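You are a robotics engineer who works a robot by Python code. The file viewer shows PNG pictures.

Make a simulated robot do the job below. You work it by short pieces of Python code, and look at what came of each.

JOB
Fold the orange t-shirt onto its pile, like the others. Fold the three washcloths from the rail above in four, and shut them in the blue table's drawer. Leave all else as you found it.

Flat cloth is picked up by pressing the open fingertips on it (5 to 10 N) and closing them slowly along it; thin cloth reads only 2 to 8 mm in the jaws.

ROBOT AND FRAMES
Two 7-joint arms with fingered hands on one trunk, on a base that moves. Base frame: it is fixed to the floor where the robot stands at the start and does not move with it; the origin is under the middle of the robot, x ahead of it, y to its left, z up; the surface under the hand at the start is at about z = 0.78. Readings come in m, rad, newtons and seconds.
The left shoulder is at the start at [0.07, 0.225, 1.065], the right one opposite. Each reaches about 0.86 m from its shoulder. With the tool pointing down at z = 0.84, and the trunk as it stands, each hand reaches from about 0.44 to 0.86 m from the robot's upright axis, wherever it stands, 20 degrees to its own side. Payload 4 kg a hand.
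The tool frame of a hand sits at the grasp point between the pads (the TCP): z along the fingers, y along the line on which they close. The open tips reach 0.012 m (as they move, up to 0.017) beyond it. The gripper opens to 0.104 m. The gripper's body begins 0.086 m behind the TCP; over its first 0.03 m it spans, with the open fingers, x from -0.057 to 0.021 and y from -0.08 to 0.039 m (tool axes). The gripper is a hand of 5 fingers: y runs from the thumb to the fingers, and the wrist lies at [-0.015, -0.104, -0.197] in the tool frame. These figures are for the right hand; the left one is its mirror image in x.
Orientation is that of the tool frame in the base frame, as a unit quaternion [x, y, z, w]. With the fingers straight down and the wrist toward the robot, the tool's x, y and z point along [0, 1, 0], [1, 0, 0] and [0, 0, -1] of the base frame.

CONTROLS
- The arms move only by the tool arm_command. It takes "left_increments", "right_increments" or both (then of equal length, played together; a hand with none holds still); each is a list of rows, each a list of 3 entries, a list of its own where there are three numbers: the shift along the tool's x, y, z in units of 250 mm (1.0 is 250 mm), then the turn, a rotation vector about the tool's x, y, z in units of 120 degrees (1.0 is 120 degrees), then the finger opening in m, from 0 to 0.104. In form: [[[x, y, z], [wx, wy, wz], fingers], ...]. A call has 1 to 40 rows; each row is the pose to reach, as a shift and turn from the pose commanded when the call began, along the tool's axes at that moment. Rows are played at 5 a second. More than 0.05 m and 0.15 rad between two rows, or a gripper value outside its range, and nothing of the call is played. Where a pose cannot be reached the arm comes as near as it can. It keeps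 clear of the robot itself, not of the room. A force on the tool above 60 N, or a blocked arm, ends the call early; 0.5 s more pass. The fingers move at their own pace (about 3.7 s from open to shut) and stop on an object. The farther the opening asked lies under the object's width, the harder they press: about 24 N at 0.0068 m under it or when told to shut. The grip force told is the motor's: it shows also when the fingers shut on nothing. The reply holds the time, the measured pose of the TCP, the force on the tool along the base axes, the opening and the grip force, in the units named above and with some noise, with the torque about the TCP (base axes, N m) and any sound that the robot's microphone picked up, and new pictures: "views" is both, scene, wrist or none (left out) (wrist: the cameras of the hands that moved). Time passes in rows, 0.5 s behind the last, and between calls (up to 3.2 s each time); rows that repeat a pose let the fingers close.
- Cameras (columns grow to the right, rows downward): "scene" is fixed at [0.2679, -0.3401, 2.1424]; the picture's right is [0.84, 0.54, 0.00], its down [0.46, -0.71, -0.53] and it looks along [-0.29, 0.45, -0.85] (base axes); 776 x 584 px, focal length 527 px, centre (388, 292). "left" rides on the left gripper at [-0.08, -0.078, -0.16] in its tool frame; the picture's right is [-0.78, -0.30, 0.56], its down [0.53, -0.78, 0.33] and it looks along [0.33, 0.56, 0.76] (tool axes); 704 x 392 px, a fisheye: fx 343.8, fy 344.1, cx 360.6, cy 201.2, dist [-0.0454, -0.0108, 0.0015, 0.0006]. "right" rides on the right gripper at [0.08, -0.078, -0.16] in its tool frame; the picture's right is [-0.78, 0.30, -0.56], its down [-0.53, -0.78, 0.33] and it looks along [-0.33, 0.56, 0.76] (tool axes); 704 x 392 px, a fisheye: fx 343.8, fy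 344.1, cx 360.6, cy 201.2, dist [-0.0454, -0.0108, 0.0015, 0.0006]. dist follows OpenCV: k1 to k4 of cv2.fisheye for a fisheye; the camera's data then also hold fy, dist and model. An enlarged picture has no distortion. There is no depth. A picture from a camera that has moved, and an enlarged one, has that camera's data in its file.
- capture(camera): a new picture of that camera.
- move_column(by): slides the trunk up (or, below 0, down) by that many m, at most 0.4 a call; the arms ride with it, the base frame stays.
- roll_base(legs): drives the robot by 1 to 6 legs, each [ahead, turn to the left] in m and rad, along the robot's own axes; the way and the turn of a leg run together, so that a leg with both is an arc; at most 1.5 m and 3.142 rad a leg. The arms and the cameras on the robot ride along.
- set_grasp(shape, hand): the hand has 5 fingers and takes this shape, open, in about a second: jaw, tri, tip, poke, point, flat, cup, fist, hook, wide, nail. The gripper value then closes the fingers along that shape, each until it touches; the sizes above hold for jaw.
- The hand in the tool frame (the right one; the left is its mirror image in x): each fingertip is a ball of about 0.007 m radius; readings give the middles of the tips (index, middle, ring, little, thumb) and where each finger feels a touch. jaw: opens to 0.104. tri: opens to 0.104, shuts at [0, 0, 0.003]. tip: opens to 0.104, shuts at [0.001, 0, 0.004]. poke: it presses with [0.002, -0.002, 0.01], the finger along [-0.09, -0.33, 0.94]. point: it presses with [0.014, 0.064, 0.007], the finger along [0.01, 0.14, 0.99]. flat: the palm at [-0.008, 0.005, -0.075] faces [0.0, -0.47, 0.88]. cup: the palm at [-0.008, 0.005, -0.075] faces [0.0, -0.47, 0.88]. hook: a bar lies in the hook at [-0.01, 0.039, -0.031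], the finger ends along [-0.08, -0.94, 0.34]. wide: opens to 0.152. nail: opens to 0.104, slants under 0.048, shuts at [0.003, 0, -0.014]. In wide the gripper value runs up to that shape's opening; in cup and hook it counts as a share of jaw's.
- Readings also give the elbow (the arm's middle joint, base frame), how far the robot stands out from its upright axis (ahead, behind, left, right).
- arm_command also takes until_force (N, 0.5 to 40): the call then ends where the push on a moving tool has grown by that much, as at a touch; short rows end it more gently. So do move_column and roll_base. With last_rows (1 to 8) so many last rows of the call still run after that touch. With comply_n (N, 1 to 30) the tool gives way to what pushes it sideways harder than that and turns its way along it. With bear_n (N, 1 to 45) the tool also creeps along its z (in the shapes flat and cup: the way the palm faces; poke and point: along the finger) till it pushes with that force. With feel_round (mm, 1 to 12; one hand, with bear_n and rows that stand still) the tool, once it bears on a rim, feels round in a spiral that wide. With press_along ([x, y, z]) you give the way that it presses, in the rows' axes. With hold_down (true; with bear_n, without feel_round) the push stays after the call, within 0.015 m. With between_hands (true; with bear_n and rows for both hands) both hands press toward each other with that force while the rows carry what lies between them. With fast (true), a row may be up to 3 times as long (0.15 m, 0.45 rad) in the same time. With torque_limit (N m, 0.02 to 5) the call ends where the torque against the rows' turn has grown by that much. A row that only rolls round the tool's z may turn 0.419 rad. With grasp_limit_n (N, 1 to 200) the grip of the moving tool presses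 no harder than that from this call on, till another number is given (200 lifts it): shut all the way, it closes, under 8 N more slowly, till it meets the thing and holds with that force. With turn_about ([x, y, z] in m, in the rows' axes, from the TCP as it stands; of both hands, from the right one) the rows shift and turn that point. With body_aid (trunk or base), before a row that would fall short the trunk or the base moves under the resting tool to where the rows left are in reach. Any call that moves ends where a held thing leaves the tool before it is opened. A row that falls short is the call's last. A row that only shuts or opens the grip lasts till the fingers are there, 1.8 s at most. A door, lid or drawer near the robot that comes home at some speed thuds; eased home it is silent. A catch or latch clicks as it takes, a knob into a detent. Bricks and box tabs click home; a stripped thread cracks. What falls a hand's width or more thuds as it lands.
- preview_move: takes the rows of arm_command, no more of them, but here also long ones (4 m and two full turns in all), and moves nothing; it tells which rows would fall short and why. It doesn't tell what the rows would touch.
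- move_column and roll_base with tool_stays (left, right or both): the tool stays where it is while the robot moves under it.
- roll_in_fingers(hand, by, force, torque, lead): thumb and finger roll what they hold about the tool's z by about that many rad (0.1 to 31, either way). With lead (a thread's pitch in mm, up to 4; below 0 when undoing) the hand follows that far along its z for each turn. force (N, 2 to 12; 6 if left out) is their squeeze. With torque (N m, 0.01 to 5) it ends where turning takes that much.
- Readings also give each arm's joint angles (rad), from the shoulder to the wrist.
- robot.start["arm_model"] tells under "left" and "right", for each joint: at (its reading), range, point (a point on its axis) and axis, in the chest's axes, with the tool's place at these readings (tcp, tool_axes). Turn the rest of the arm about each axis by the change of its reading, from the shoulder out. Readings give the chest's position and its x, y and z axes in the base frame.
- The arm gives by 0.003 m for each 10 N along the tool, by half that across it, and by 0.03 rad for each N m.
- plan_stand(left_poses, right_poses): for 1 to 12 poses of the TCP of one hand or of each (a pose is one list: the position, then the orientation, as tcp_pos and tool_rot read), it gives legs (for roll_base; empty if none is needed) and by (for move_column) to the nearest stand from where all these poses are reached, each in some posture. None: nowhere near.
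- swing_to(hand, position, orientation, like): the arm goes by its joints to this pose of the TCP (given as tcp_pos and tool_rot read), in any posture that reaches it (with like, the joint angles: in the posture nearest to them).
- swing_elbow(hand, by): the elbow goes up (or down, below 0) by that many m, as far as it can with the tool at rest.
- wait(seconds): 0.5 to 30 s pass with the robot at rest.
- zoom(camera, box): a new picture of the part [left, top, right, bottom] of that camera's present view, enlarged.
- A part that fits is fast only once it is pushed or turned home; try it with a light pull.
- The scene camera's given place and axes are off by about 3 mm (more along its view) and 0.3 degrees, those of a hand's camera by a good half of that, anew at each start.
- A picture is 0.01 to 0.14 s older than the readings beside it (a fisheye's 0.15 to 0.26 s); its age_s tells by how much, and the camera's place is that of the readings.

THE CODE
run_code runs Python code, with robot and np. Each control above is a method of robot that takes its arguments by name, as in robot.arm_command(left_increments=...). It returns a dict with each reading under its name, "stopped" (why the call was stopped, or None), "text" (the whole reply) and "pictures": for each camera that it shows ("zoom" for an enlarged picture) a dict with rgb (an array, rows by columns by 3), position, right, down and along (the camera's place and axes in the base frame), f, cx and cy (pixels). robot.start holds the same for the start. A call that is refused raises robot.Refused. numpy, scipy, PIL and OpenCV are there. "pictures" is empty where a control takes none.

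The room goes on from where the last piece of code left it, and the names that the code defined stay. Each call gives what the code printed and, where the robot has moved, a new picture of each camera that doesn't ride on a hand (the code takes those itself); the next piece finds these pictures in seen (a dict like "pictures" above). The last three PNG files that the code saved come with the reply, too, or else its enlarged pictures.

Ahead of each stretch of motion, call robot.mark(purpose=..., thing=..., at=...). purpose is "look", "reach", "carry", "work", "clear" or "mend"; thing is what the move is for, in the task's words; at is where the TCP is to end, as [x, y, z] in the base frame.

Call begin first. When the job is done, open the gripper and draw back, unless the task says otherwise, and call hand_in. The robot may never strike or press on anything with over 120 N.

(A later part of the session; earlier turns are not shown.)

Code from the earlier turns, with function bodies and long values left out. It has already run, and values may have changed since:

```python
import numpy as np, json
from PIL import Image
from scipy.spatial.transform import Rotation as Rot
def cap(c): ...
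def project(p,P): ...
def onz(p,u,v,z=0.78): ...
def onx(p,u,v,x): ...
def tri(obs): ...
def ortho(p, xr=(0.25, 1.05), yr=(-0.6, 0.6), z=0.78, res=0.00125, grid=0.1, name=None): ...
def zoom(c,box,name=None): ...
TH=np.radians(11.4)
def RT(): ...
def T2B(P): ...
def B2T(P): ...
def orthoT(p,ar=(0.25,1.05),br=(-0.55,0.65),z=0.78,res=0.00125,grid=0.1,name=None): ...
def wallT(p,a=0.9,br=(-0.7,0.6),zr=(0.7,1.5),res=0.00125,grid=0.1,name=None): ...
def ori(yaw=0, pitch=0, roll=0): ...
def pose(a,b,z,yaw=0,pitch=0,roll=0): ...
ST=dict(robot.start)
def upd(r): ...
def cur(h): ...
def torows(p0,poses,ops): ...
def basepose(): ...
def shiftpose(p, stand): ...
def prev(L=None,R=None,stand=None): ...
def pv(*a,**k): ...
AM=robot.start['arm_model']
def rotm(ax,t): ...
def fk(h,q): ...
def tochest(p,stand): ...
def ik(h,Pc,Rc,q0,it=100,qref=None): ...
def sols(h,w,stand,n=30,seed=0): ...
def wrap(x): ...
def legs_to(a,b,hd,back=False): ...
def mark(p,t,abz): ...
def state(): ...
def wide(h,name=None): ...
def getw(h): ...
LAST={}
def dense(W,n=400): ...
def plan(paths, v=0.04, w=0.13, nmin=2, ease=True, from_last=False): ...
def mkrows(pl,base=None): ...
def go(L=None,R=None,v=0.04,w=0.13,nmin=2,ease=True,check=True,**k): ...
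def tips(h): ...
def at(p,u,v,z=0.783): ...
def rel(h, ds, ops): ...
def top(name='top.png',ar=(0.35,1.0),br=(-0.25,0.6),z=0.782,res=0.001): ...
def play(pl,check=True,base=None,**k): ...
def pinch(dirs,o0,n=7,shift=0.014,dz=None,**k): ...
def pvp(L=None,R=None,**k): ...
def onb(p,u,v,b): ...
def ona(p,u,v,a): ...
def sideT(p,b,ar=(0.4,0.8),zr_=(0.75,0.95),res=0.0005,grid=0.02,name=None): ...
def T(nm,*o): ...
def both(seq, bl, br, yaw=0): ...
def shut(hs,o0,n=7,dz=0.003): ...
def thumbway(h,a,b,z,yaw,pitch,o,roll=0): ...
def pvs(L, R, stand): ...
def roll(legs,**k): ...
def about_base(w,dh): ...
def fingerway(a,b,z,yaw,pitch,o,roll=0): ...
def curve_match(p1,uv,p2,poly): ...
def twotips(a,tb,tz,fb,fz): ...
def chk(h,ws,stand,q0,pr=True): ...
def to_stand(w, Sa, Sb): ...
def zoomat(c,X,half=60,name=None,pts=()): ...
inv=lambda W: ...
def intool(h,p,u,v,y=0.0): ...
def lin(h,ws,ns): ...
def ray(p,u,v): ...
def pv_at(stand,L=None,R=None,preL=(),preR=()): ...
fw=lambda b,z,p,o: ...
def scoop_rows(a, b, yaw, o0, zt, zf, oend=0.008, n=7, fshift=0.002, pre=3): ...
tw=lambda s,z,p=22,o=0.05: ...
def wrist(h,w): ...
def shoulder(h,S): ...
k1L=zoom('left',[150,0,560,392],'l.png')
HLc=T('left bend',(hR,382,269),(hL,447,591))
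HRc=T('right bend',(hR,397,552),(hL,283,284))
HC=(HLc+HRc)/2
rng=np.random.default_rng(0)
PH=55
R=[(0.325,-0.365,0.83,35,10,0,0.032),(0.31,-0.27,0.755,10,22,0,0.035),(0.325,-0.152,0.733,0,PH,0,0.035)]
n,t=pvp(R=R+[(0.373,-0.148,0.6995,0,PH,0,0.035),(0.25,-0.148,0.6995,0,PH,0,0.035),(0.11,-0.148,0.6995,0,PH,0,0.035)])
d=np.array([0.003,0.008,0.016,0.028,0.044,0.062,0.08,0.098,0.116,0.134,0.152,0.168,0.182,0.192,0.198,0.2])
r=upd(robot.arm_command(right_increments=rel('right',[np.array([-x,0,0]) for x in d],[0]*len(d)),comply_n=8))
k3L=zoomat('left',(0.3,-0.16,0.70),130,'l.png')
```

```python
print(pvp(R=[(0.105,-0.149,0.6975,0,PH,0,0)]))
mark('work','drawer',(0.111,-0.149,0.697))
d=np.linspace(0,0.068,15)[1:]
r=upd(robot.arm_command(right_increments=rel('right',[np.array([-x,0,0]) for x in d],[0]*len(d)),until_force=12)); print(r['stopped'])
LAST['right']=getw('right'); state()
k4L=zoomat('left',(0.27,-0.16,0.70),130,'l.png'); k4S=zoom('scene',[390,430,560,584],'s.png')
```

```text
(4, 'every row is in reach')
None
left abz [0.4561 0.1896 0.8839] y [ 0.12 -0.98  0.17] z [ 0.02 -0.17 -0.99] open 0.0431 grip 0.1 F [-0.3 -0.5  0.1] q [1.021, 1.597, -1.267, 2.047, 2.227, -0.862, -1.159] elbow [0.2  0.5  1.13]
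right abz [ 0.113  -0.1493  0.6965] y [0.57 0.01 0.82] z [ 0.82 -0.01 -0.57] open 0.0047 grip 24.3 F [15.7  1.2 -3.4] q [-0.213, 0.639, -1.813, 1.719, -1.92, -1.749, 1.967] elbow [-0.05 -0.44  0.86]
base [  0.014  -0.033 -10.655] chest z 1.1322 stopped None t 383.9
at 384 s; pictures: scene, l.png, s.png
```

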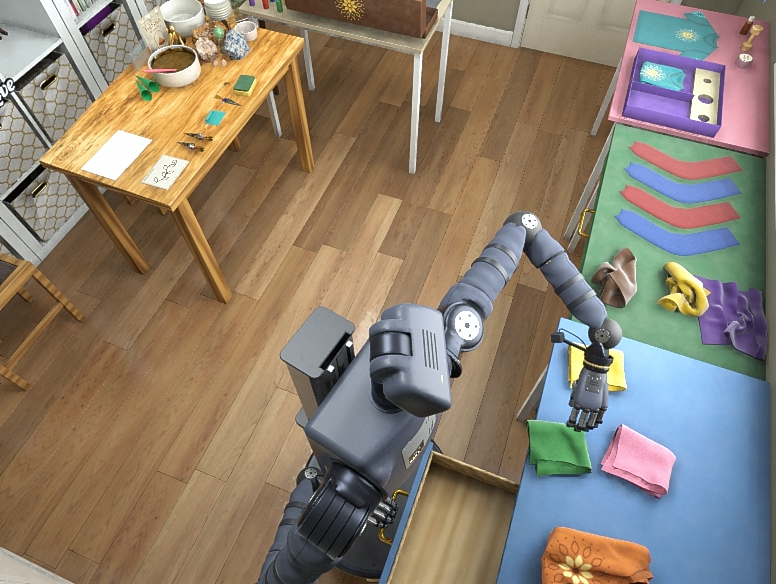

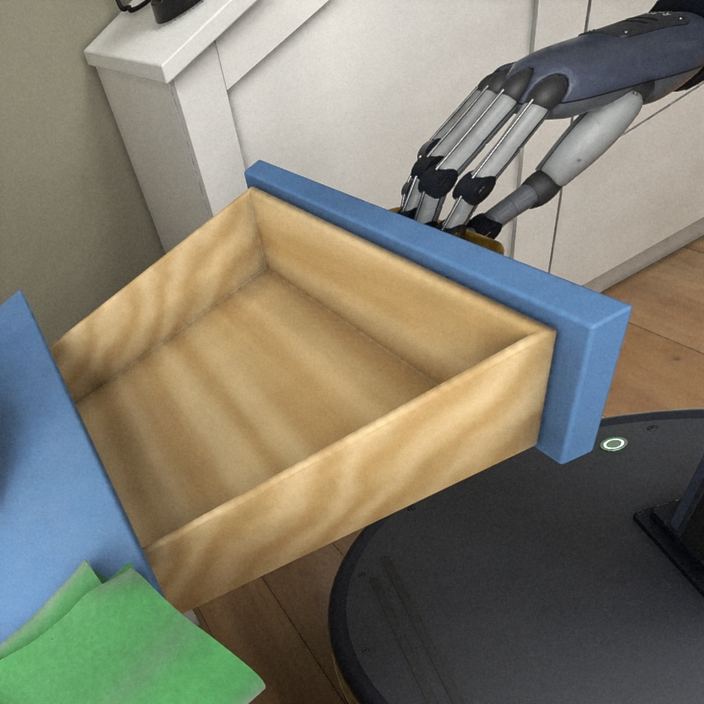

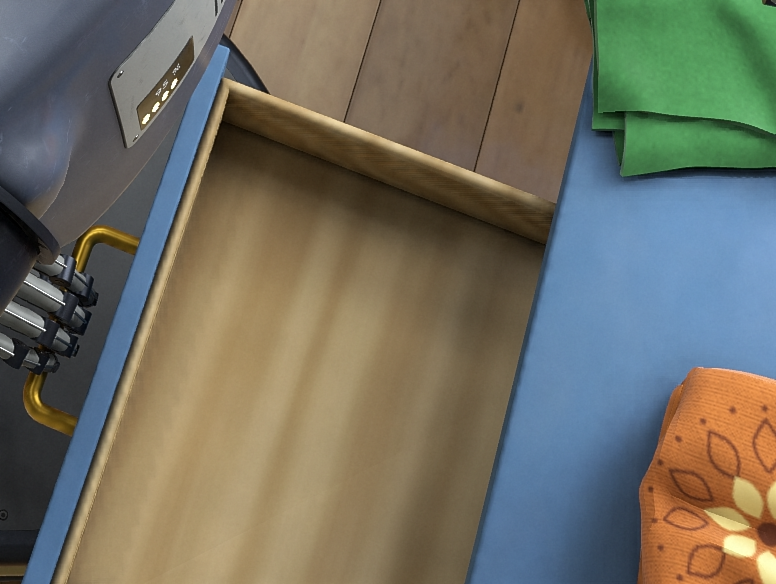

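```python
k3s=dict(k3L); k3s['position']=np.array(k3L['position'])+T2B(np.array([-0.068,0,0]))
T('floor right front',(k3s,250,284),(k4L,269,269))
T('rim right front',(k3s,229,208),(k4L,251,191))
T('rim left front',(k3s,461,390),(k4L,537,332),(k4S,227,81))
T('front top left',(k3s,537,373),(k4L,630,306))
T('side bottom',(k3s,480,490),(k4L,538,446))
for z in(0.655,0.66,0.665): print(z,at(k4L,269,269,z),at(k4L,440,382,z),at(k4L,80,400,z),at(k4S,225,122,z),at(k4S,545,243,z))
for z in(0.73,0.735,0.74): print(z,at(k4L,251,191,z),at(k4L,537,332,z),at(k4L,145,545,z),at(k4L,55,345,z))
```

```text
floor right front [ 0.166  -0.3353  0.6609] [0.0006 0.0006]
rim right front [ 0.1554 -0.3663  0.727 ] [0.0006 0.0006]
rim left front [0.1643 0.0147 0.7413] [0.0024 0.0004 0.0026]
front top left [0.1357 0.0293 0.7405] [0.0005 0.0005]
side bottom [0.1547 0.0149 0.6465] [0.0008 0.0008]
0.655 [ 0.1631 -0.344   0.655 ] [ 0.1608 -0.0694  0.655 ] [ 0.3976 -0.3514  0.655 ] [0.1731 0.0096 0.655 ] [0.4113 0.0114 0.655 ]
0.66 [ 0.1658 -0.3356  0.66  ] [ 0.1635 -0.0647  0.66  ] [ 0.3971 -0.3429  0.66  ] [0.1732 0.0082 0.66  ] [0.4106 0.0101 0.66  ]
0.665 [ 0.1685 -0.3272  0.665 ] [ 0.1662 -0.06    0.665 ] [ 0.3967 -0.3344  0.665 ] [0.1732 0.0069 0.665 ] [0.4099 0.0088 0.665 ]
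0.73 [ 0.1571 -0.3612  0.73  ] [0.1561 0.0037 0.73  ] [0.3932 0.002  0.73  ] [ 0.3899 -0.361   0.73  ]
0.735 [ 0.1606 -0.3505  0.735 ] [0.1595 0.0084 0.735 ] [0.3927 0.0067 0.735 ] [ 0.3894 -0.3502  0.735 ]
0.74 [ 0.164  -0.3397  0.74  ] [0.163 0.013 0.74 ] [0.3922 0.0114 0.74  ] [ 0.389  -0.3394  0.74  ]
at 384 s; pictures: none, as the robot has not moved
```

```python
kG=zoom('left',[300,130,560,390],'l.png'); kGs=zoom('scene',[515,405,605,485],'s.png')
for uv in((600,410),(540,457),(470,510),(405,548)): print(uv,at(k1L,*uv,0.792),at(k1L,*uv,0.802))
print('ends',at(k1L,457,309,0.79),at(k1L,490,312,0.79),at(k1L,330,415,0.79))
```

```text
(600, 410) [0.3663 0.1711 0.792 ] [0.3661 0.1758 0.802 ]
(540, 457) [0.4053 0.1843 0.792 ] [0.4035 0.1885 0.802 ]
(470, 510) [0.4539 0.2    0.792 ] [0.4501 0.2035 0.802 ]
(405, 548) [0.5019 0.2095 0.792 ] [0.496  0.2127 0.802 ]
ends [0.4227 0.0471 0.79  ] [0.4002 0.0668 0.79  ] [0.5581 0.084  0.79  ]
at 384 s; pictures: l.png, s.png
```

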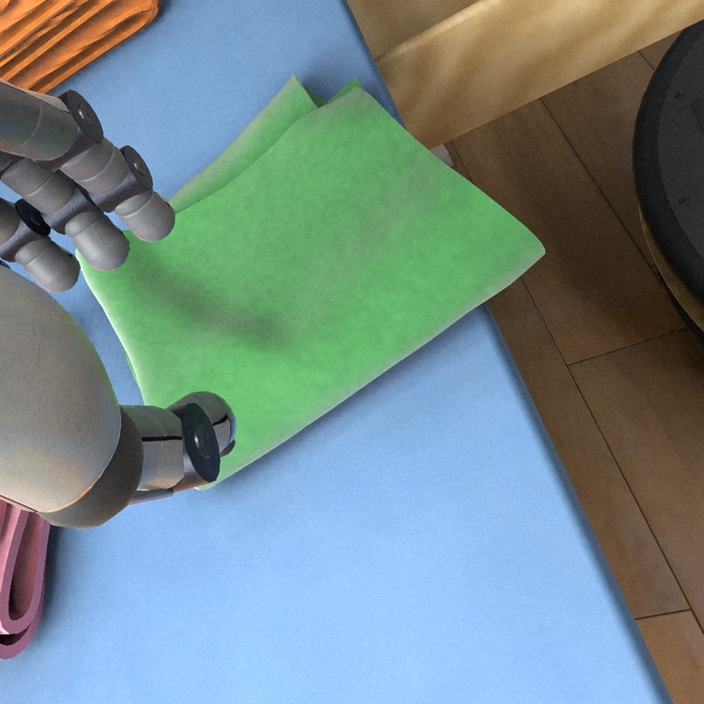

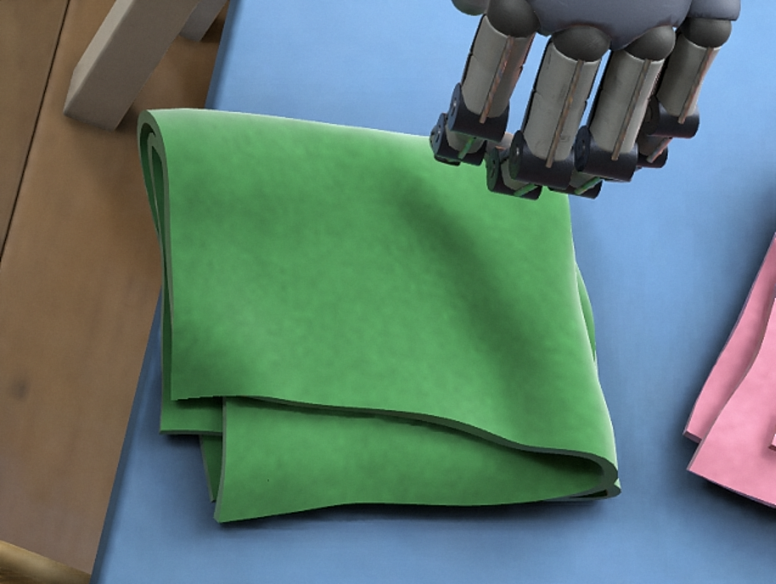

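```python
def qpose(M,yaw,zf,p,o,back=0.035):
    u=np.array([np.cos(np.radians(yaw)),np.sin(np.radians(yaw))]); f=np.array(M)+u*back
    return fingerway(f[0],f[1],zf,yaw,p,o)
MG=(0.435,0.195); YG=-75
w=qpose(MG,YG,0.811,17,0.036)
wr=getw('right'); wr[0]+=0.0005; wr[2]+=0.0005
mark('reach','green washcloth',qpose(MG,YG,0.8005,17,0.036)[:3])
go(L=[qpose(MG,YG,0.84,16,0.038),w],R=[wr,wr],v=0.025)
go(L=[qpose(MG,YG,0.796,17,0.036)],v=0.004,ease=False,until_force=5); state(); print(tips('left'))
zoom('left',[250,130,510,390],'l.png')
```

```text
STOPPED: stopped in row 4 (left hand): the force on the tool changed by as much as was asked; the commanded pose now lies on the row's line, as far along as the tool got
left abz [0.4371 0.1845 0.8004] y [ 0.25 -0.92  0.3 ] z [ 0.08 -0.29 -0.96] open 0.0369 grip 0.2 F [ 1.8  1.7 -0.1] q [0.871, 1.597, -1.489, 2.028, 2.552, -0.503, -1.609] elbow [0.2  0.5  1.13]
right abz [ 0.1143 -0.1494  0.6949] y [0.57 0.01 0.82] z [ 0.82 -0.01 -0.57] open 0.0047 grip 24.3 F [5.3 2.7 0.4] q [-0.209, 0.639, -1.81, 1.717, -1.915, -1.744, 1.967] elbow [-0.05 -0.44  0.86]
base [  0.014  -0.033 -10.655] chest z 1.1322 stopped stopped in row 4 (left hand): the force on the tool changed by as much as was asked; the commanded pose now lies on the row's line, as far along as the tool got t 386.9
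[[0.4376 0.1584 0.804 ]
 [0.4538 0.1633 0.8034]
 [0.4708 0.1679 0.808 ]
 [0.4835 0.173  0.8205]
 [0.4307 0.2073 0.7894]]
at 387 s; pictures: scene, l.png
```

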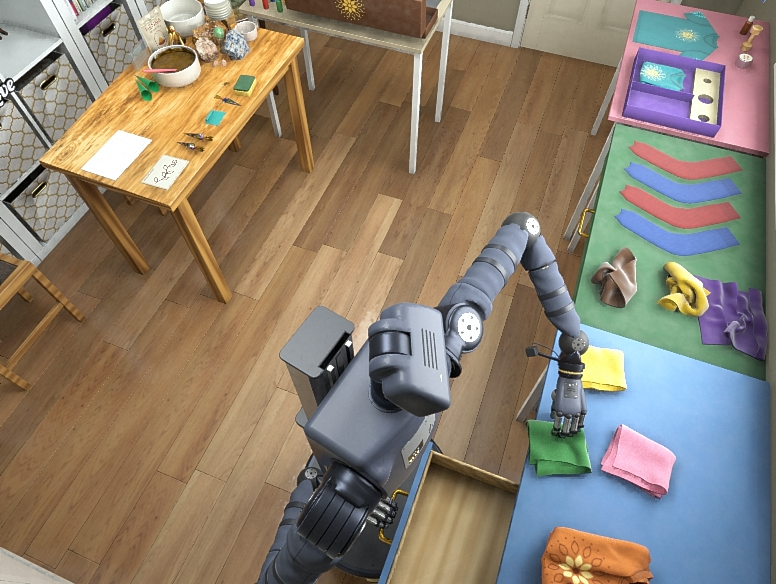

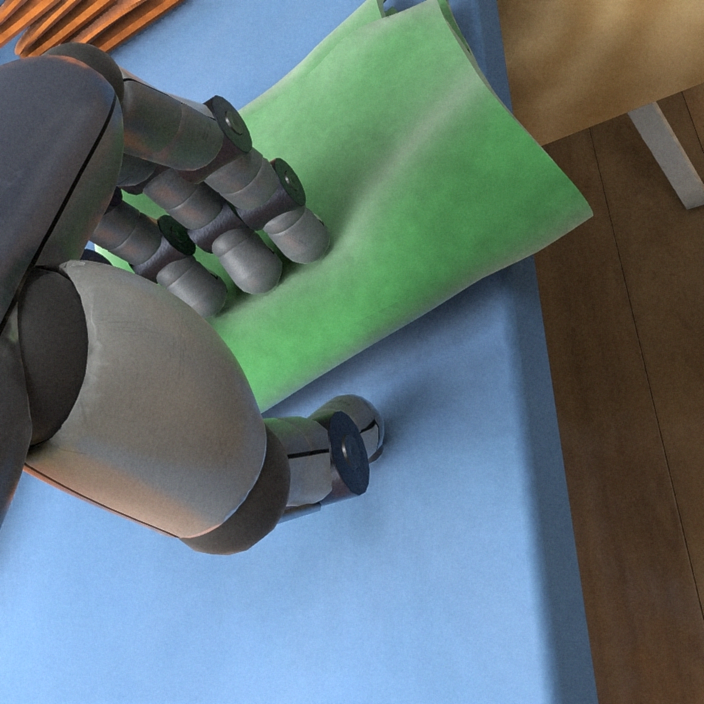

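```python
def scoop(M,yaw,o0,zf,p0,p1,back=0.035,oend=0.013,n=7,check=True):
    rows=[]
    for s in np.r_[np.linspace(0,1,n+1)[1:],1,1]:
        oc=o0*(1-s); o=max(oc,oend); k=(o0-o)/(o0-oend)
        w=list(qpose(M,yaw,zf,p0+(p1-p0)*k,o,back)); w[6]=oc; rows.append(w)
    return play({'left':np.array(rows)},check=check)
mark('work','green washcloth',(0.441,0.173,0.80))
scoop(MG,YG,0.036,0.802,18,26,back=0.036); state(); print(tips('left'))
zoom('left',[250,130,470,350],'l.png'); zoom('scene',[515,405,605,485],'s.png')
```

```text
left abz [0.4401 0.1745 0.8006] y [ 0.23 -0.87  0.44] z [ 0.12 -0.42 -0.9 ] open 0.0047 grip 23.8 F [-0.4  0.8  3.3] q [1.923, 1.6, -2.58, 1.981, 2.875, -0.562, -1.95] elbow [0.2  0.5  1.11]
right abz [ 0.1152 -0.1491  0.6943] y [0.57 0.01 0.82] z [ 0.82 -0.01 -0.57] open 0.0006 grip 24.0 F [ 6.1  1.3 -1.4] q [-0.213, 0.649, -1.808, 1.745, -1.923, -1.735, 1.95] elbow [-0.05 -0.44  0.86]
base [  0.014  -0.033 -10.655] chest z 1.1249 stopped None t 391.4
[[0.4353 0.1616 0.8015]
 [0.4542 0.1667 0.8026]
 [0.4684 0.1746 0.8028]
 [0.4822 0.1846 0.8161]
 [0.4388 0.1792 0.7961]]
at 391 s; pictures: scene, l.png, s.png
```

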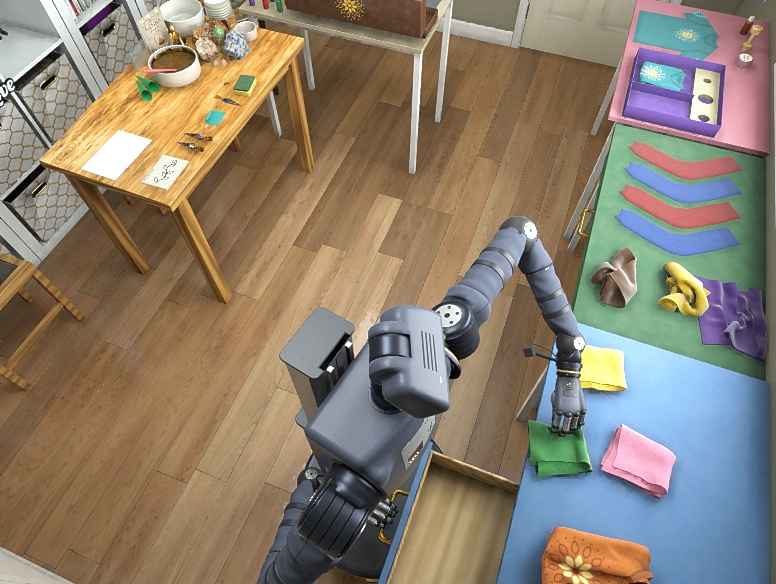

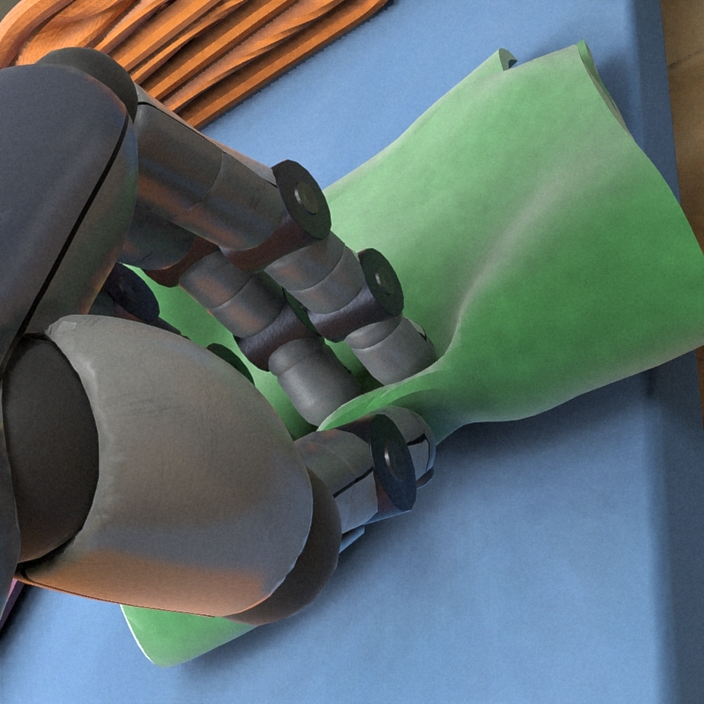

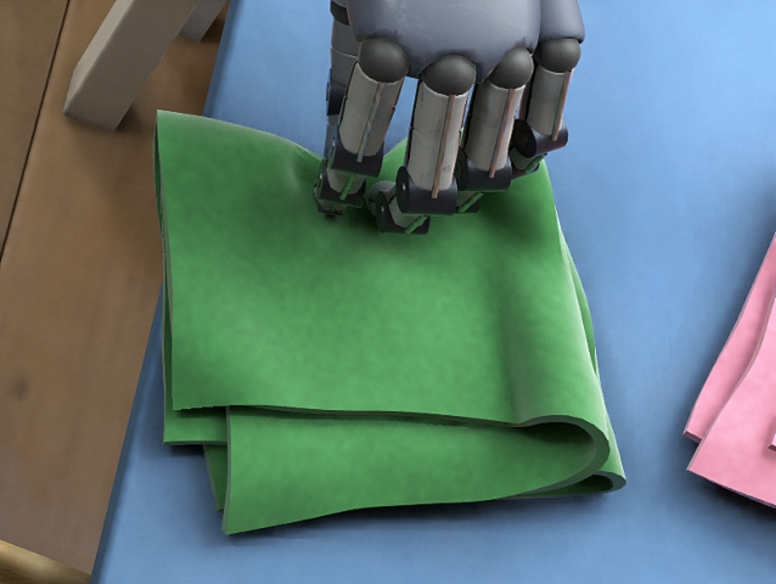

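```python
Sn=tuple(basepose())+(ST['chest position'][2]-1.0653,)
Qs=Rot.from_euler('z',TH+np.radians(Sn[2])); Sx=T2B([Sn[0],Sn[1],1.0653+Sn[3]])
rgL=np.array(AM['left']['range']); qn=np.array(ST['left_joint angles'])
def swivel(h,w,q0,n=40,step=0.06):
    Pc,Rc=tochest(pose(*w[:6]),Sn); out=[]
    for sg in (1,-1):
        q,e=ik(h,Pc,Rc,q0); prev=None
        for k in range(n):
            P,Rm,pts,axs=fk(h,q); J=np.vstack([np.cross(axs,P-pts).T,axs.T]); nv=np.linalg.svd(J)[2][-1]
            if prev is None: nv=nv*sg
            elif nv@prev<0: nv=-nv
            prev=nv; q,e=ik(h,Pc,Rc,np.clip(q+step*nv*3,rgL[:,0],rgL[:,1]))
            if e>1e-3: break
            out.append((B2T(Qs.apply(fk(h,q)[2][3])+Sx),q.copy()))
    return out
for w in [qpose(MG,YG,0.802,22,0.02),(0.29,-0.22,0.69,-90,10,0)]:
    o=swivel('left',w,[0.871,1.597,-1.489,2.028,2.552,-0.503,-1.609]); o.sort(key=lambda x:x[0][2]); last=-1
    print(np.round(w,3))
    for el,q in o:
        if el[2]-last>0.035: print(el.round(2),q.round(2),round(np.minimum(q-rgL[:,0],rgL[:,1]-q).min(),2)); last=el[2]
```

```text
[  0.44    0.178   0.799 -75.     22.      0.      0.02 ]
[0.2  0.5  1.11] [ 1.94  1.59 -2.57  2.    2.7  -0.53 -1.76] 0.0
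[  0.29  -0.22   0.69 -90.    10.     0.  ]
[0.12 0.16 0.79] [-0.05 -0.02 -0.73  1.89  0.45 -1.21 -0.68] 0.38
[0.03 0.05 0.83] [-0.3  -0.4  -0.42  1.89  0.26 -1.38 -1.15] 0.0
[0.33 0.23 0.87] [ 0.63  0.33 -1.48  1.89  0.55 -0.8   0.15] 0.62
[0.38 0.21 0.92] [ 0.89  0.32 -1.76  1.89  0.46 -0.67  0.5 ] 0.62
[0.41 0.2  0.96] [ 1.05  0.28 -1.93  1.89  0.37 -0.6   0.75] 0.62
[0.43 0.16 1.01] [ 1.24  0.18 -2.14  1.89  0.18 -0.54  1.15] 0.43
[0.44 0.12 1.06] [ 1.4   0.06 -2.31  1.89 -0.04 -0.53  1.56] 0.25
[0.44 0.07 1.1 ] [ 1.54 -0.09 -2.47  1.89 -0.25 -0.56  1.98] 0.09
at 391 s; pictures: none, as the robot has not moved
```

```python
def sols(h,w,n=150):
    Pc,Rc=tochest(pose(*w[:6]),Sn); out=[]
    for k in range(n):
        q,e=ik(h,Pc,Rc,rng.uniform(rgL[:,0],rgL[:,1]),it=60)
        if e<1e-3 and q[5]<0: out.append((B2T(Qs.apply(fk(h,q)[2][3])+Sx),q.copy()))
    return out
for w in [qpose(MG,YG,0.802,22,0.02),qpose(MG,-85,0.802,22,0.02)]:
    o=sols('left',w); o.sort(key=lambda x:x[0][2]); last=-1; print(np.round(w,3))
    for el,q in o:
        if el[2]-last>0.025: print(el.round(2),q.round(2),round(np.minimum(q-rgL[:,0],rgL[:,1]-q).min(),2)); last=el[2]
```

```text
[  0.44    0.178   0.799 -75.     22.      0.      0.02 ]
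[0.16 0.23 0.8 ] [ 0.03  0.14  0.67  2.    1.27 -1.98 -1.16] 0.03
[0.12 0.31 0.83] [-0.15  0.4   0.5   2.    1.48 -1.65 -1.1 ] 0.35
[0.11 0.37 0.86] [-0.25  0.58  0.4   2.    1.6  -1.44 -1.09] 0.51
[0.11 0.41 0.89] [-0.32  0.74  0.33  2.    1.71 -1.27 -1.11] 0.51
[0.11 0.44 0.93] [-0.38  0.88  0.27  2.    1.81 -1.11 -1.14] 0.51
[0.17 0.5  1.06] [-0.61  1.37  0.12  2.    2.35 -0.64 -1.47] 0.51
[0.19 0.5  1.1 ] [-0.81  1.52  0.21  2.    2.63 -0.55 -1.7 ] 0.24
[0.25 0.47 1.18] [-0.7   1.85 -0.13  2.   -2.84 -0.51 -2.4 ] 0.02
[0.29 0.45 1.21] [-0.77  2.   -0.18  2.   -2.5  -0.58 -2.68] 0.32
[0.34 0.4  1.24] [-0.87  2.24 -0.26  2.   -2.14 -0.77 -2.96] 0.04
[  0.437   0.177   0.799 -85.     22.      0.      0.02 ]
[0.17 0.27 0.81] [ 0.03  0.27  0.57  1.92  1.39 -1.98 -1.21] 0.03
[0.15 0.33 0.84] [-0.1   0.48  0.42  1.92  1.57 -1.72 -1.18] 0.29
[0.14 0.38 0.87] [-0.18  0.66  0.32  1.92  1.7  -1.52 -1.2 ] 0.49
[0.14 0.43 0.91] [-0.25  0.85  0.22  1.92  1.84 -1.32 -1.24] 0.6
[0.15 0.47 0.97] [-0.31  1.08  0.09  1.92  2.04 -1.08 -1.33] 0.6
[0.19 0.49 1.06] [-0.26  1.39 -0.2   1.92  2.39 -0.82 -1.58] 0.47
[0.2  0.49 1.09] [-0.    1.48 -0.53  1.92  2.54 -0.75 -1.69] 0.32
[0.22 0.49 1.12] [ 1.9   1.49 -2.53  1.92  2.77 -0.69 -1.88] 0.04
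[0.29 0.45 1.19] [-0.84  1.96 -0.03  1.92 -2.85 -0.67 -2.43] 0.01
[0.33 0.42 1.22] [-0.88  2.16 -0.15  1.92 -2.51 -0.77 -2.71] 0.27
at 391 s; pictures: none, as the robot has not moved
```

```python
mark('mend','green washcloth',qpose(MG,YG,0.802,12,0.054,0.054)[:3])
rows=lin('left',[qpose(MG,YG,0.808,19,0.028,0.037),qpose(MG,YG,0.816,14,0.046,0.047),qpose(MG,YG,0.811,12.5,0.054,0.054)],[4,3,2])
play({'left':rows})
go(L=[qpose(MG,YG,0.796,12.5,0.054,0.054)],v=0.004,ease=False,until_force=6); state(); print(tips('left'))
kq=zoom('left',[250,130,510,390],'l.png'); zoom('scene',[515,405,605,485],'s.png')
```

```text
STOPPED: stopped in row 4 (left hand): the force on the tool changed by as much as was asked; the commanded pose now lies on the row's line, as far along as the tool got
left abz [0.44   0.1755 0.8001] y [ 0.25 -0.94  0.21] z [ 0.06 -0.21 -0.98] open 0.0533 grip 0.2 F [0.2 0.8 0. ] q [1.724, 1.576, -2.265, 2.077, 2.224, -0.513, -1.251] elbow [0.2  0.49 1.12]
right abz [ 0.1159 -0.1492  0.6934] y [0.57 0.01 0.82] z [ 0.82 -0.01 -0.57] open 0.0006 grip 24.6 F [1.7 1.3 0. ] q [-0.211, 0.648, -1.806, 1.74, -1.922, -1.733, 1.951] elbow [-0.05 -0.44  0.86]
base [  0.014  -0.033 -10.655] chest z 1.1254 stopped stopped in row 4 (left hand): the force on the tool changed by as much as was asked; the commanded pose now lies on the row's line, as far along as the tool got t 395.1
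[[0.4439 0.1406 0.8039]
 [0.459  0.1451 0.8038]
 [0.4751 0.1495 0.8071]
 [0.4903 0.1549 0.8195]
 [0.432  0.2082 0.7892]]
at 395 s; pictures: scene, l.png, s.png
```

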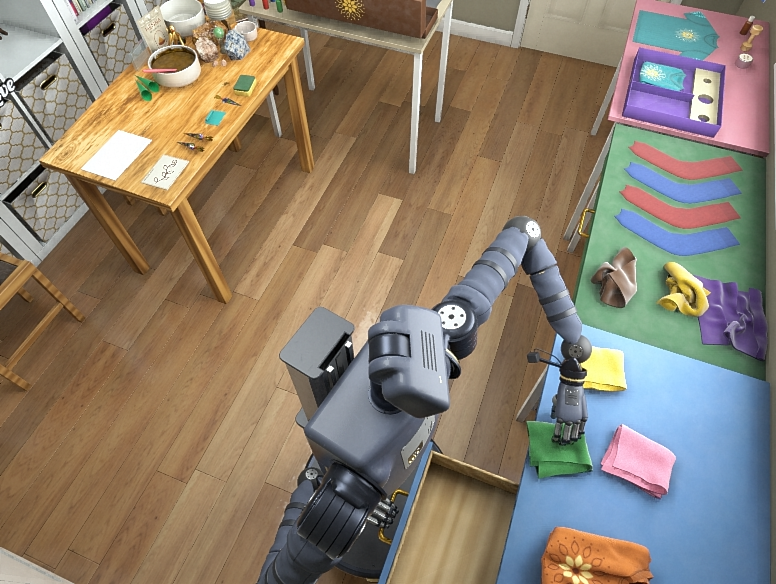

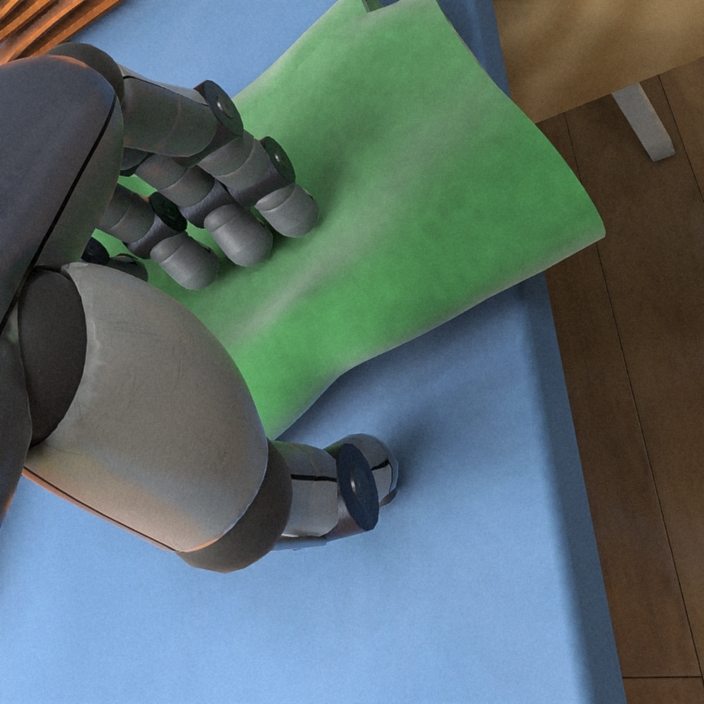

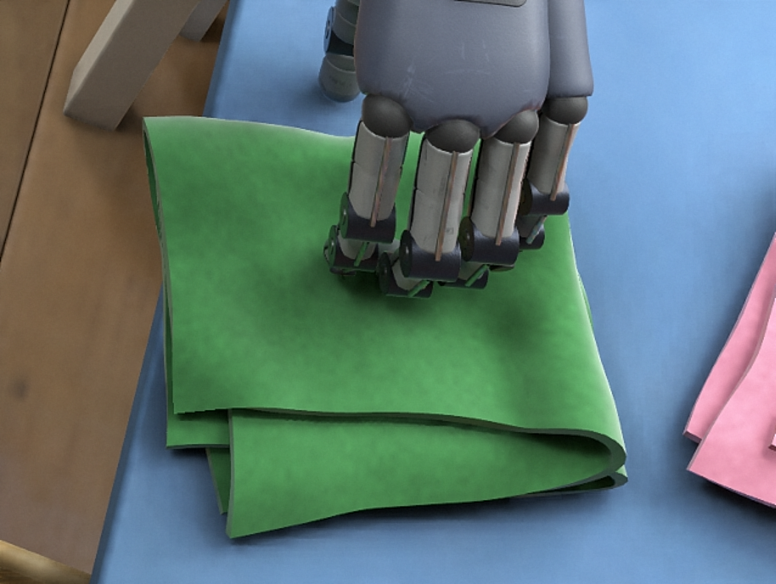

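```python
def scoop2(M,yaw,o0,zf,zt,back,oend=0.016,n=9,pmax=24,check=True):
    rows=[]
    for s in np.r_[0,np.linspace(0,1,n+1)[1:],1]:
        oc=o0*(1-s); o=max(oc,oend); p=min(pmax,np.degrees(np.arcsin((zf-zt+0.001)/(o+0.014))))
        w=list(qpose(M,yaw,zf,p,o,back)); w[6]=oc; rows.append(w)
    return play({'left':np.array(rows)},check=check)
mark('work','green washcloth',(0.445,0.158,0.798))
scoop2(MG,YG,0.054,0.8012,0.7868,0.054); state(); print(tips('left'))
zoom('left',[250,130,470,350],'l.png'); zoom('scene',[515,405,605,485],'s.png')
```

```text
left abz [0.4452 0.1576 0.7993] y [ 0.24 -0.88  0.41] z [ 0.1  -0.39 -0.91] open 0.0143 grip 24.4 F [-1.1  1.8  2.5] q [1.637, 1.541, -2.293, 2.007, 2.843, -0.482, -1.88] elbow [0.22 0.49 1.11]
right abz [ 0.1168 -0.1504  0.693 ] y [0.57 0.01 0.82] z [ 0.82 -0.01 -0.57] open 0.0 grip 23.8 F [ 5.3 -2.  -0.8] q [-0.211, 0.649, -1.805, 1.74, -1.92, -1.733, 1.953] elbow [-0.05 -0.44  0.86]
base [  0.014  -0.033 -10.655] chest z 1.1254 stopped None t 397.9
[[0.4434 0.1405 0.8021]
 [0.4582 0.1464 0.8025]
 [0.4751 0.1554 0.8028]
 [0.4883 0.1638 0.8142]
 [0.4416 0.1606 0.7987]]
at 398 s; pictures: scene, l.png, s.png
```

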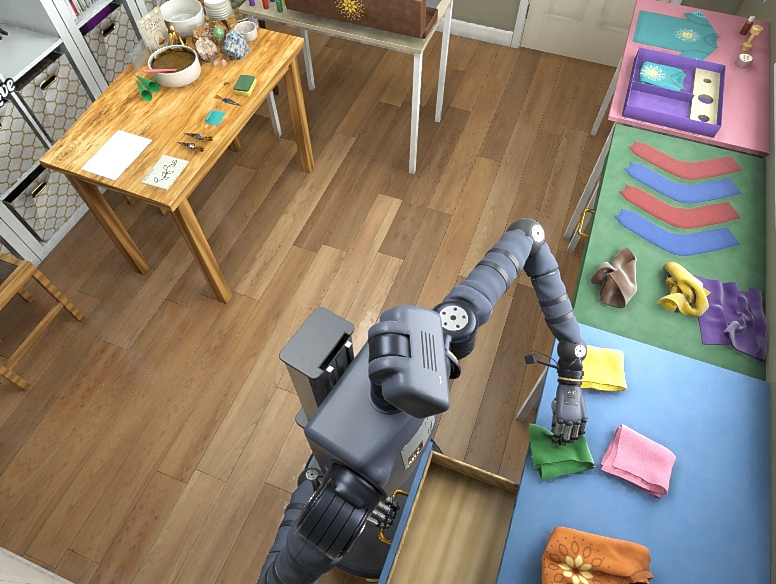

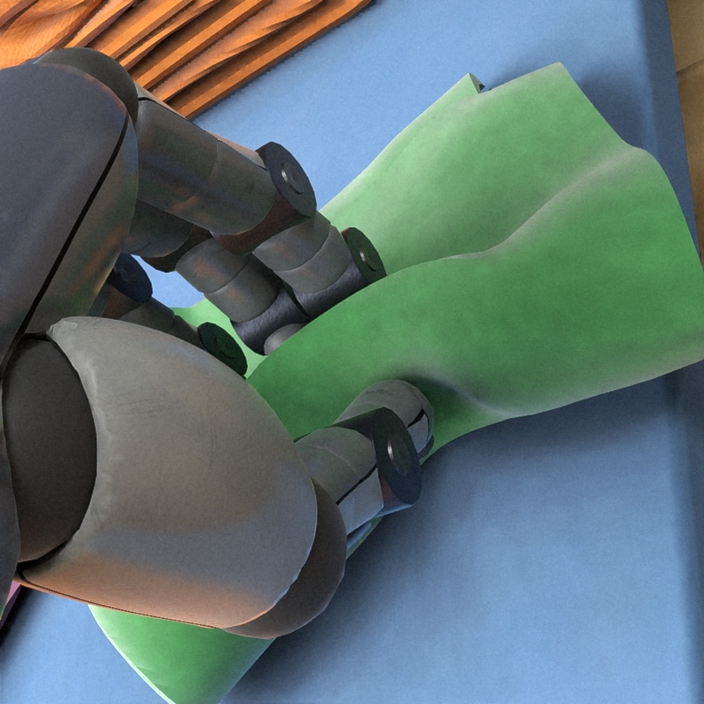

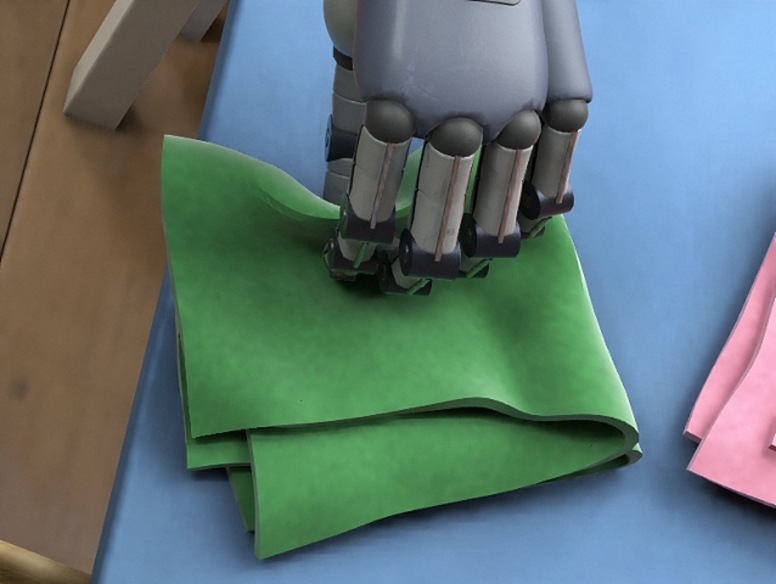

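```python
L1=[(0.447,0.145,0.845,-77,18,0,0),(0.44,0.10,0.912,-84,4,0,0),(0.375,0.0,0.915,-92,-2,0,0),(0.30,-0.13,0.885,-95,-2,0,0)]
L2=[(0.283,-0.24,0.82,-95,0,0,0),(0.28,-0.28,0.765,-95,4,0,0),(0.28,-0.215,0.685,-95,15,0,0)]
print(pvp(L=L1+L2))
mark('carry','green washcloth',L2[-1][:3])
go(L=L1[:2],v=0.025); state()
zoom('left',[200,60,560,392],'l.png'); zoom('scene',[490,405,610,525],'s.png')
```

```text
(20, 'every row is in reach')
left abz [0.4399 0.1003 0.9118] y [ 0.11 -0.99  0.07] z [ 0.01 -0.07 -1.  ] open 0.0077 grip 24.4 F [-1.2  0.1 -0.8] q [1.899, 1.379, -2.014, 2.229, 1.936, -0.806, -0.614] elbow [0.27 0.47 1.14]
right abz [ 0.1166 -0.1495  0.6925] y [0.57 0.01 0.82] z [ 0.82 -0.01 -0.57] open 0.0 grip 23.7 F [ 3.1  0.8 -1.1] q [-0.211, 0.646, -1.805, 1.738, -1.918, -1.733, 1.955] elbow [-0.05 -0.44  0.86]
base [  0.014  -0.033 -10.655] chest z 1.1254 stopped None t 399.9
at 400 s; pictures: scene, l.png, s.png
```

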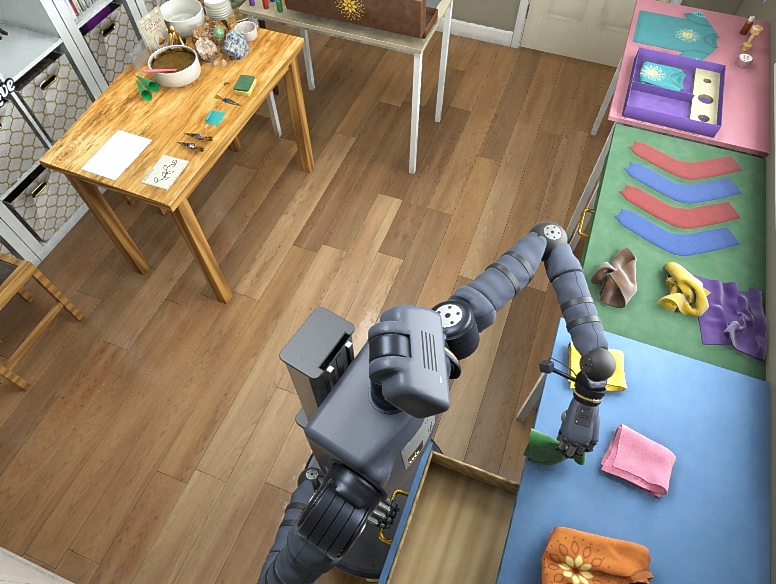

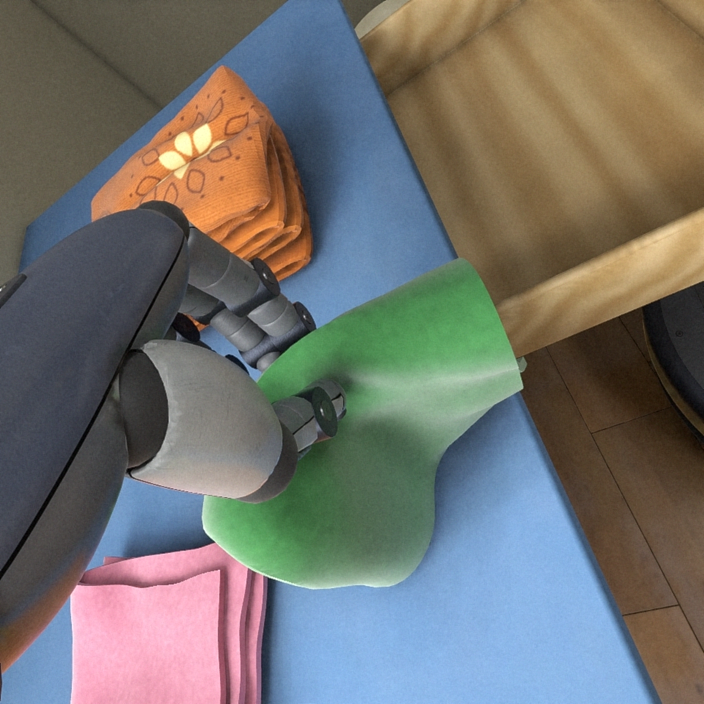

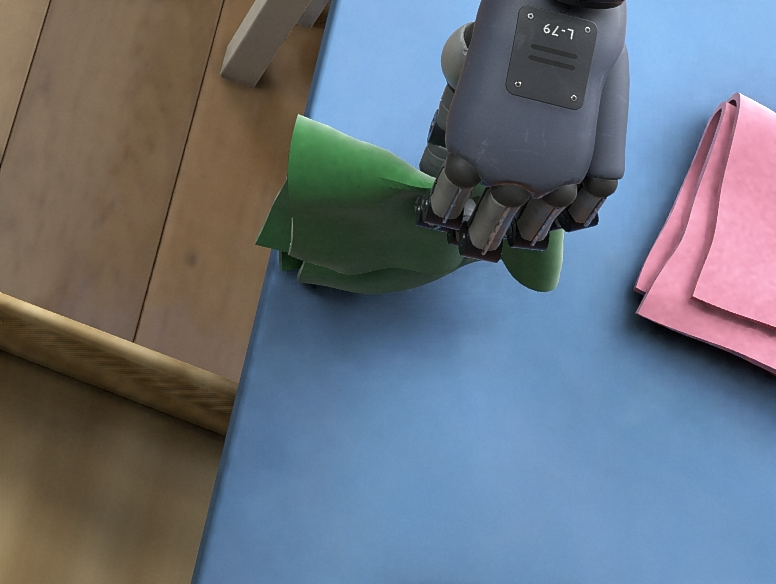

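```python
L=[(0.372,0.0,0.915,-92,-2,0,0),(0.295,-0.14,0.885,-95,-2,0,0),(0.28,-0.27,0.83,-95,4,0,0),(0.278,-0.297,0.79,-95,12,0,0)]
L2=[(0.278,-0.288,0.768,-95,18,0,0),(0.278,-0.262,0.746,-95,22,0,0),(0.278,-0.236,0.717,-95,24,0,0),(0.278,-0.218,0.688,-95,22,0,0)]
print(pvp(L=L+L2))
go(L=L,v=0.035); 
go(L=L2,v=0.016); state()
kd=zoom('left',[200,40,560,392],'l.png'); zoom('scene',[400,480,530,584],'s.png')
```

```text
(17, 'every row is in reach')
left abz [ 0.2766 -0.22    0.6942] y [-0.08 -0.92  0.38] z [-0.03 -0.38 -0.92] open 0.005 grip 24.7 F [-0.  -3.1 11.2] q [0.913, 0.4, -1.874, 1.894, 0.157, -0.342, 0.719] elbow [0.39 0.24 0.93]
right abz [ 0.1165 -0.1496  0.6925] y [0.57 0.01 0.82] z [ 0.82 -0.01 -0.57] open 0.0 grip 24.0 F [ 4.9  1.6 -0.6] q [-0.209, 0.648, -1.805, 1.737, -1.918, -1.731, 1.957] elbow [-0.05 -0.44  0.86]
base [  0.014  -0.033 -10.655] chest z 1.1257 stopped None t 408.8
at 409 s; pictures: scene, l.png, s.png
```

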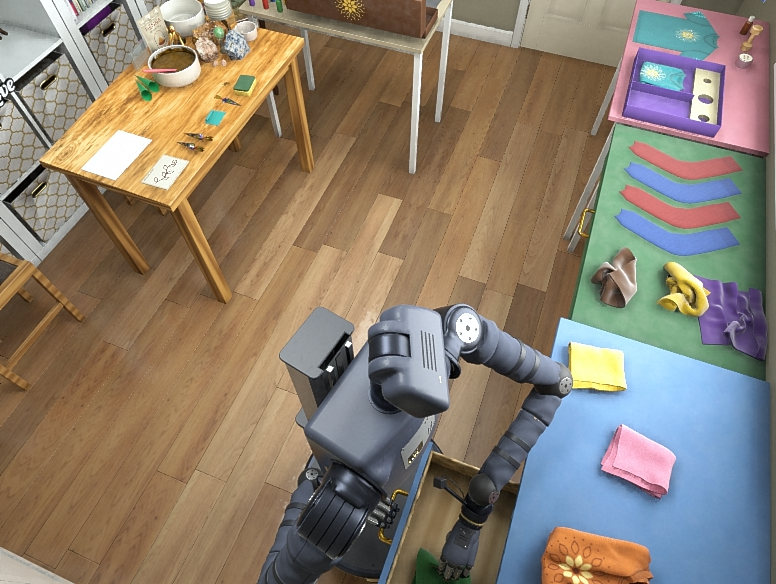

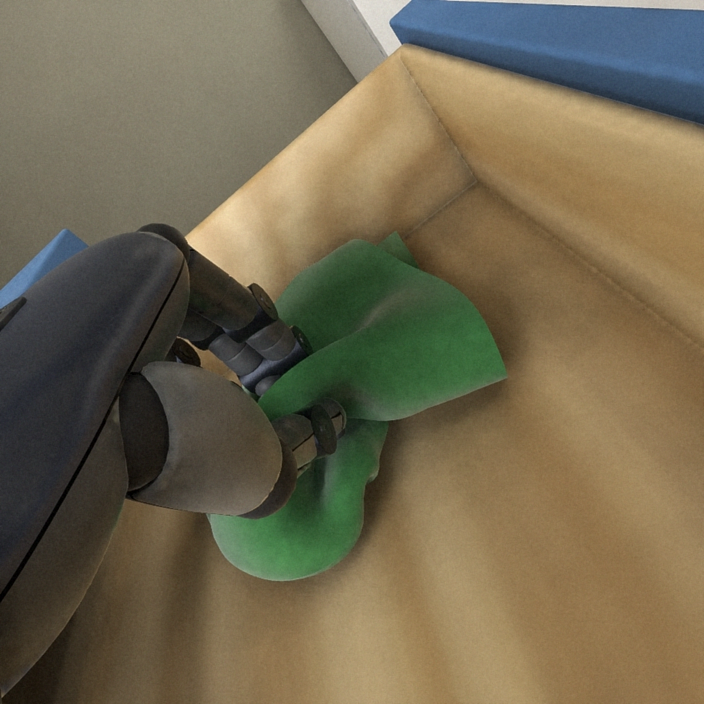

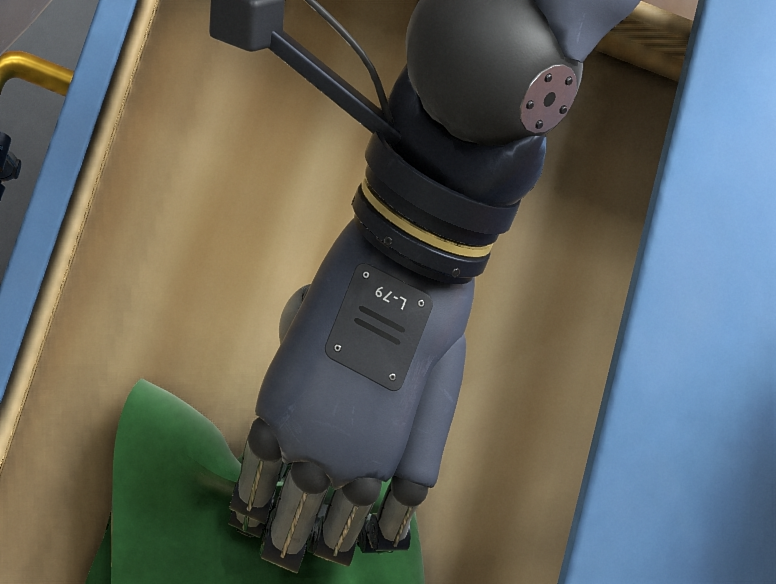

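```python
kd2=zoom('left',[280,200,460,380],None); im=np.clip(kd2['rgb'].astype(float)*1.7,0,255).astype(np.uint8); Image.fromarray(im).save('l.png')
for uv in((506,378),(395,232),(385,425),(372,480),(280,580),(210,520)): print(uv,at(kd,*uv,0.665),at(kd,*uv,0.69))
print(tips('left'))
```

```text
(506, 378) [ 0.2134 -0.2075  0.665 ] [ 0.2126 -0.1858  0.69  ]
(395, 232) [ 0.2158 -0.3395  0.665 ] [ 0.2146 -0.2954  0.69  ]
(385, 425) [ 0.2623 -0.2203  0.665 ] [ 0.2532 -0.1964  0.69  ]
(372, 480) [ 0.2748 -0.2008  0.665 ] [ 0.2636 -0.1803  0.69  ]
(280, 580) [ 0.3227 -0.1844  0.665 ] [ 0.3034 -0.1666  0.69  ]
(210, 520) [ 0.3604 -0.2306  0.665 ] [ 0.3347 -0.205   0.69  ]
[[ 0.2724 -0.2359  0.6956]
 [ 0.2878 -0.2331  0.6954]
 [ 0.3039 -0.2271  0.6957]
 [ 0.3191 -0.2253  0.7079]
 [ 0.273  -0.2162  0.6923]]
at 409 s; pictures: l.png
```

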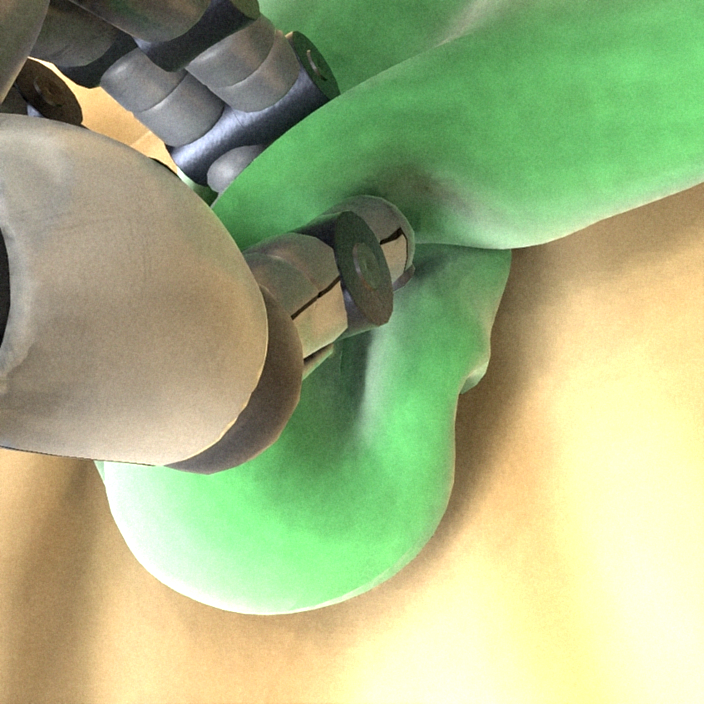

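```python
L=[(0.285,-0.235,0.74,-100,22,0,0),(0.30,-0.275,0.792,-113,24,0,0)]
L2=[(0.296,-0.255,0.768,-113,28,0,0),(0.285,-0.205,0.748,-112,32,0,0),(0.275,-0.15,0.722,-104,28,0,0),(0.275,-0.105,0.695,-94,15,0,0)]
print(pvp(L=L+L2))
mark('mend','green washcloth',L[-1][:3])
go(L=L,v=0.02); state()
def bright(p,name,g=1.5): Image.fromarray(np.clip(p['rgb'].astype(float)*g,0,255).astype(np.uint8)).save(name); return p
kd=bright(zoom('left',[220,90,520,390],None),'l.png'); zoom('scene',[400,480,530,584],'s.png')
```

```text
(11, 'every row is in reach')
left abz [ 0.3019 -0.2743  0.7856] y [-0.36 -0.85  0.39] z [-0.15 -0.36 -0.92] open 0.0047 grip 24.1 F [-0.3  1.2 -2.9] q [1.51, 0.115, -2.152, 1.77, 0.539, 0.058, 0.806] elbow [0.45 0.13 1.09]
right abz [ 0.1166 -0.1494  0.6925] y [0.57 0.01 0.82] z [ 0.82 -0.01 -0.57] open 0.0 grip 24.1 F [ 4.2  1.1 -1.6] q [-0.211, 0.646, -1.805, 1.737, -1.92, -1.733, 1.955] elbow [-0.05 -0.44  0.86]
base [  0.014  -0.033 -10.655] chest z 1.1256 stopped None t 410.8
at 411 s; pictures: scene, l.png, s.png
```

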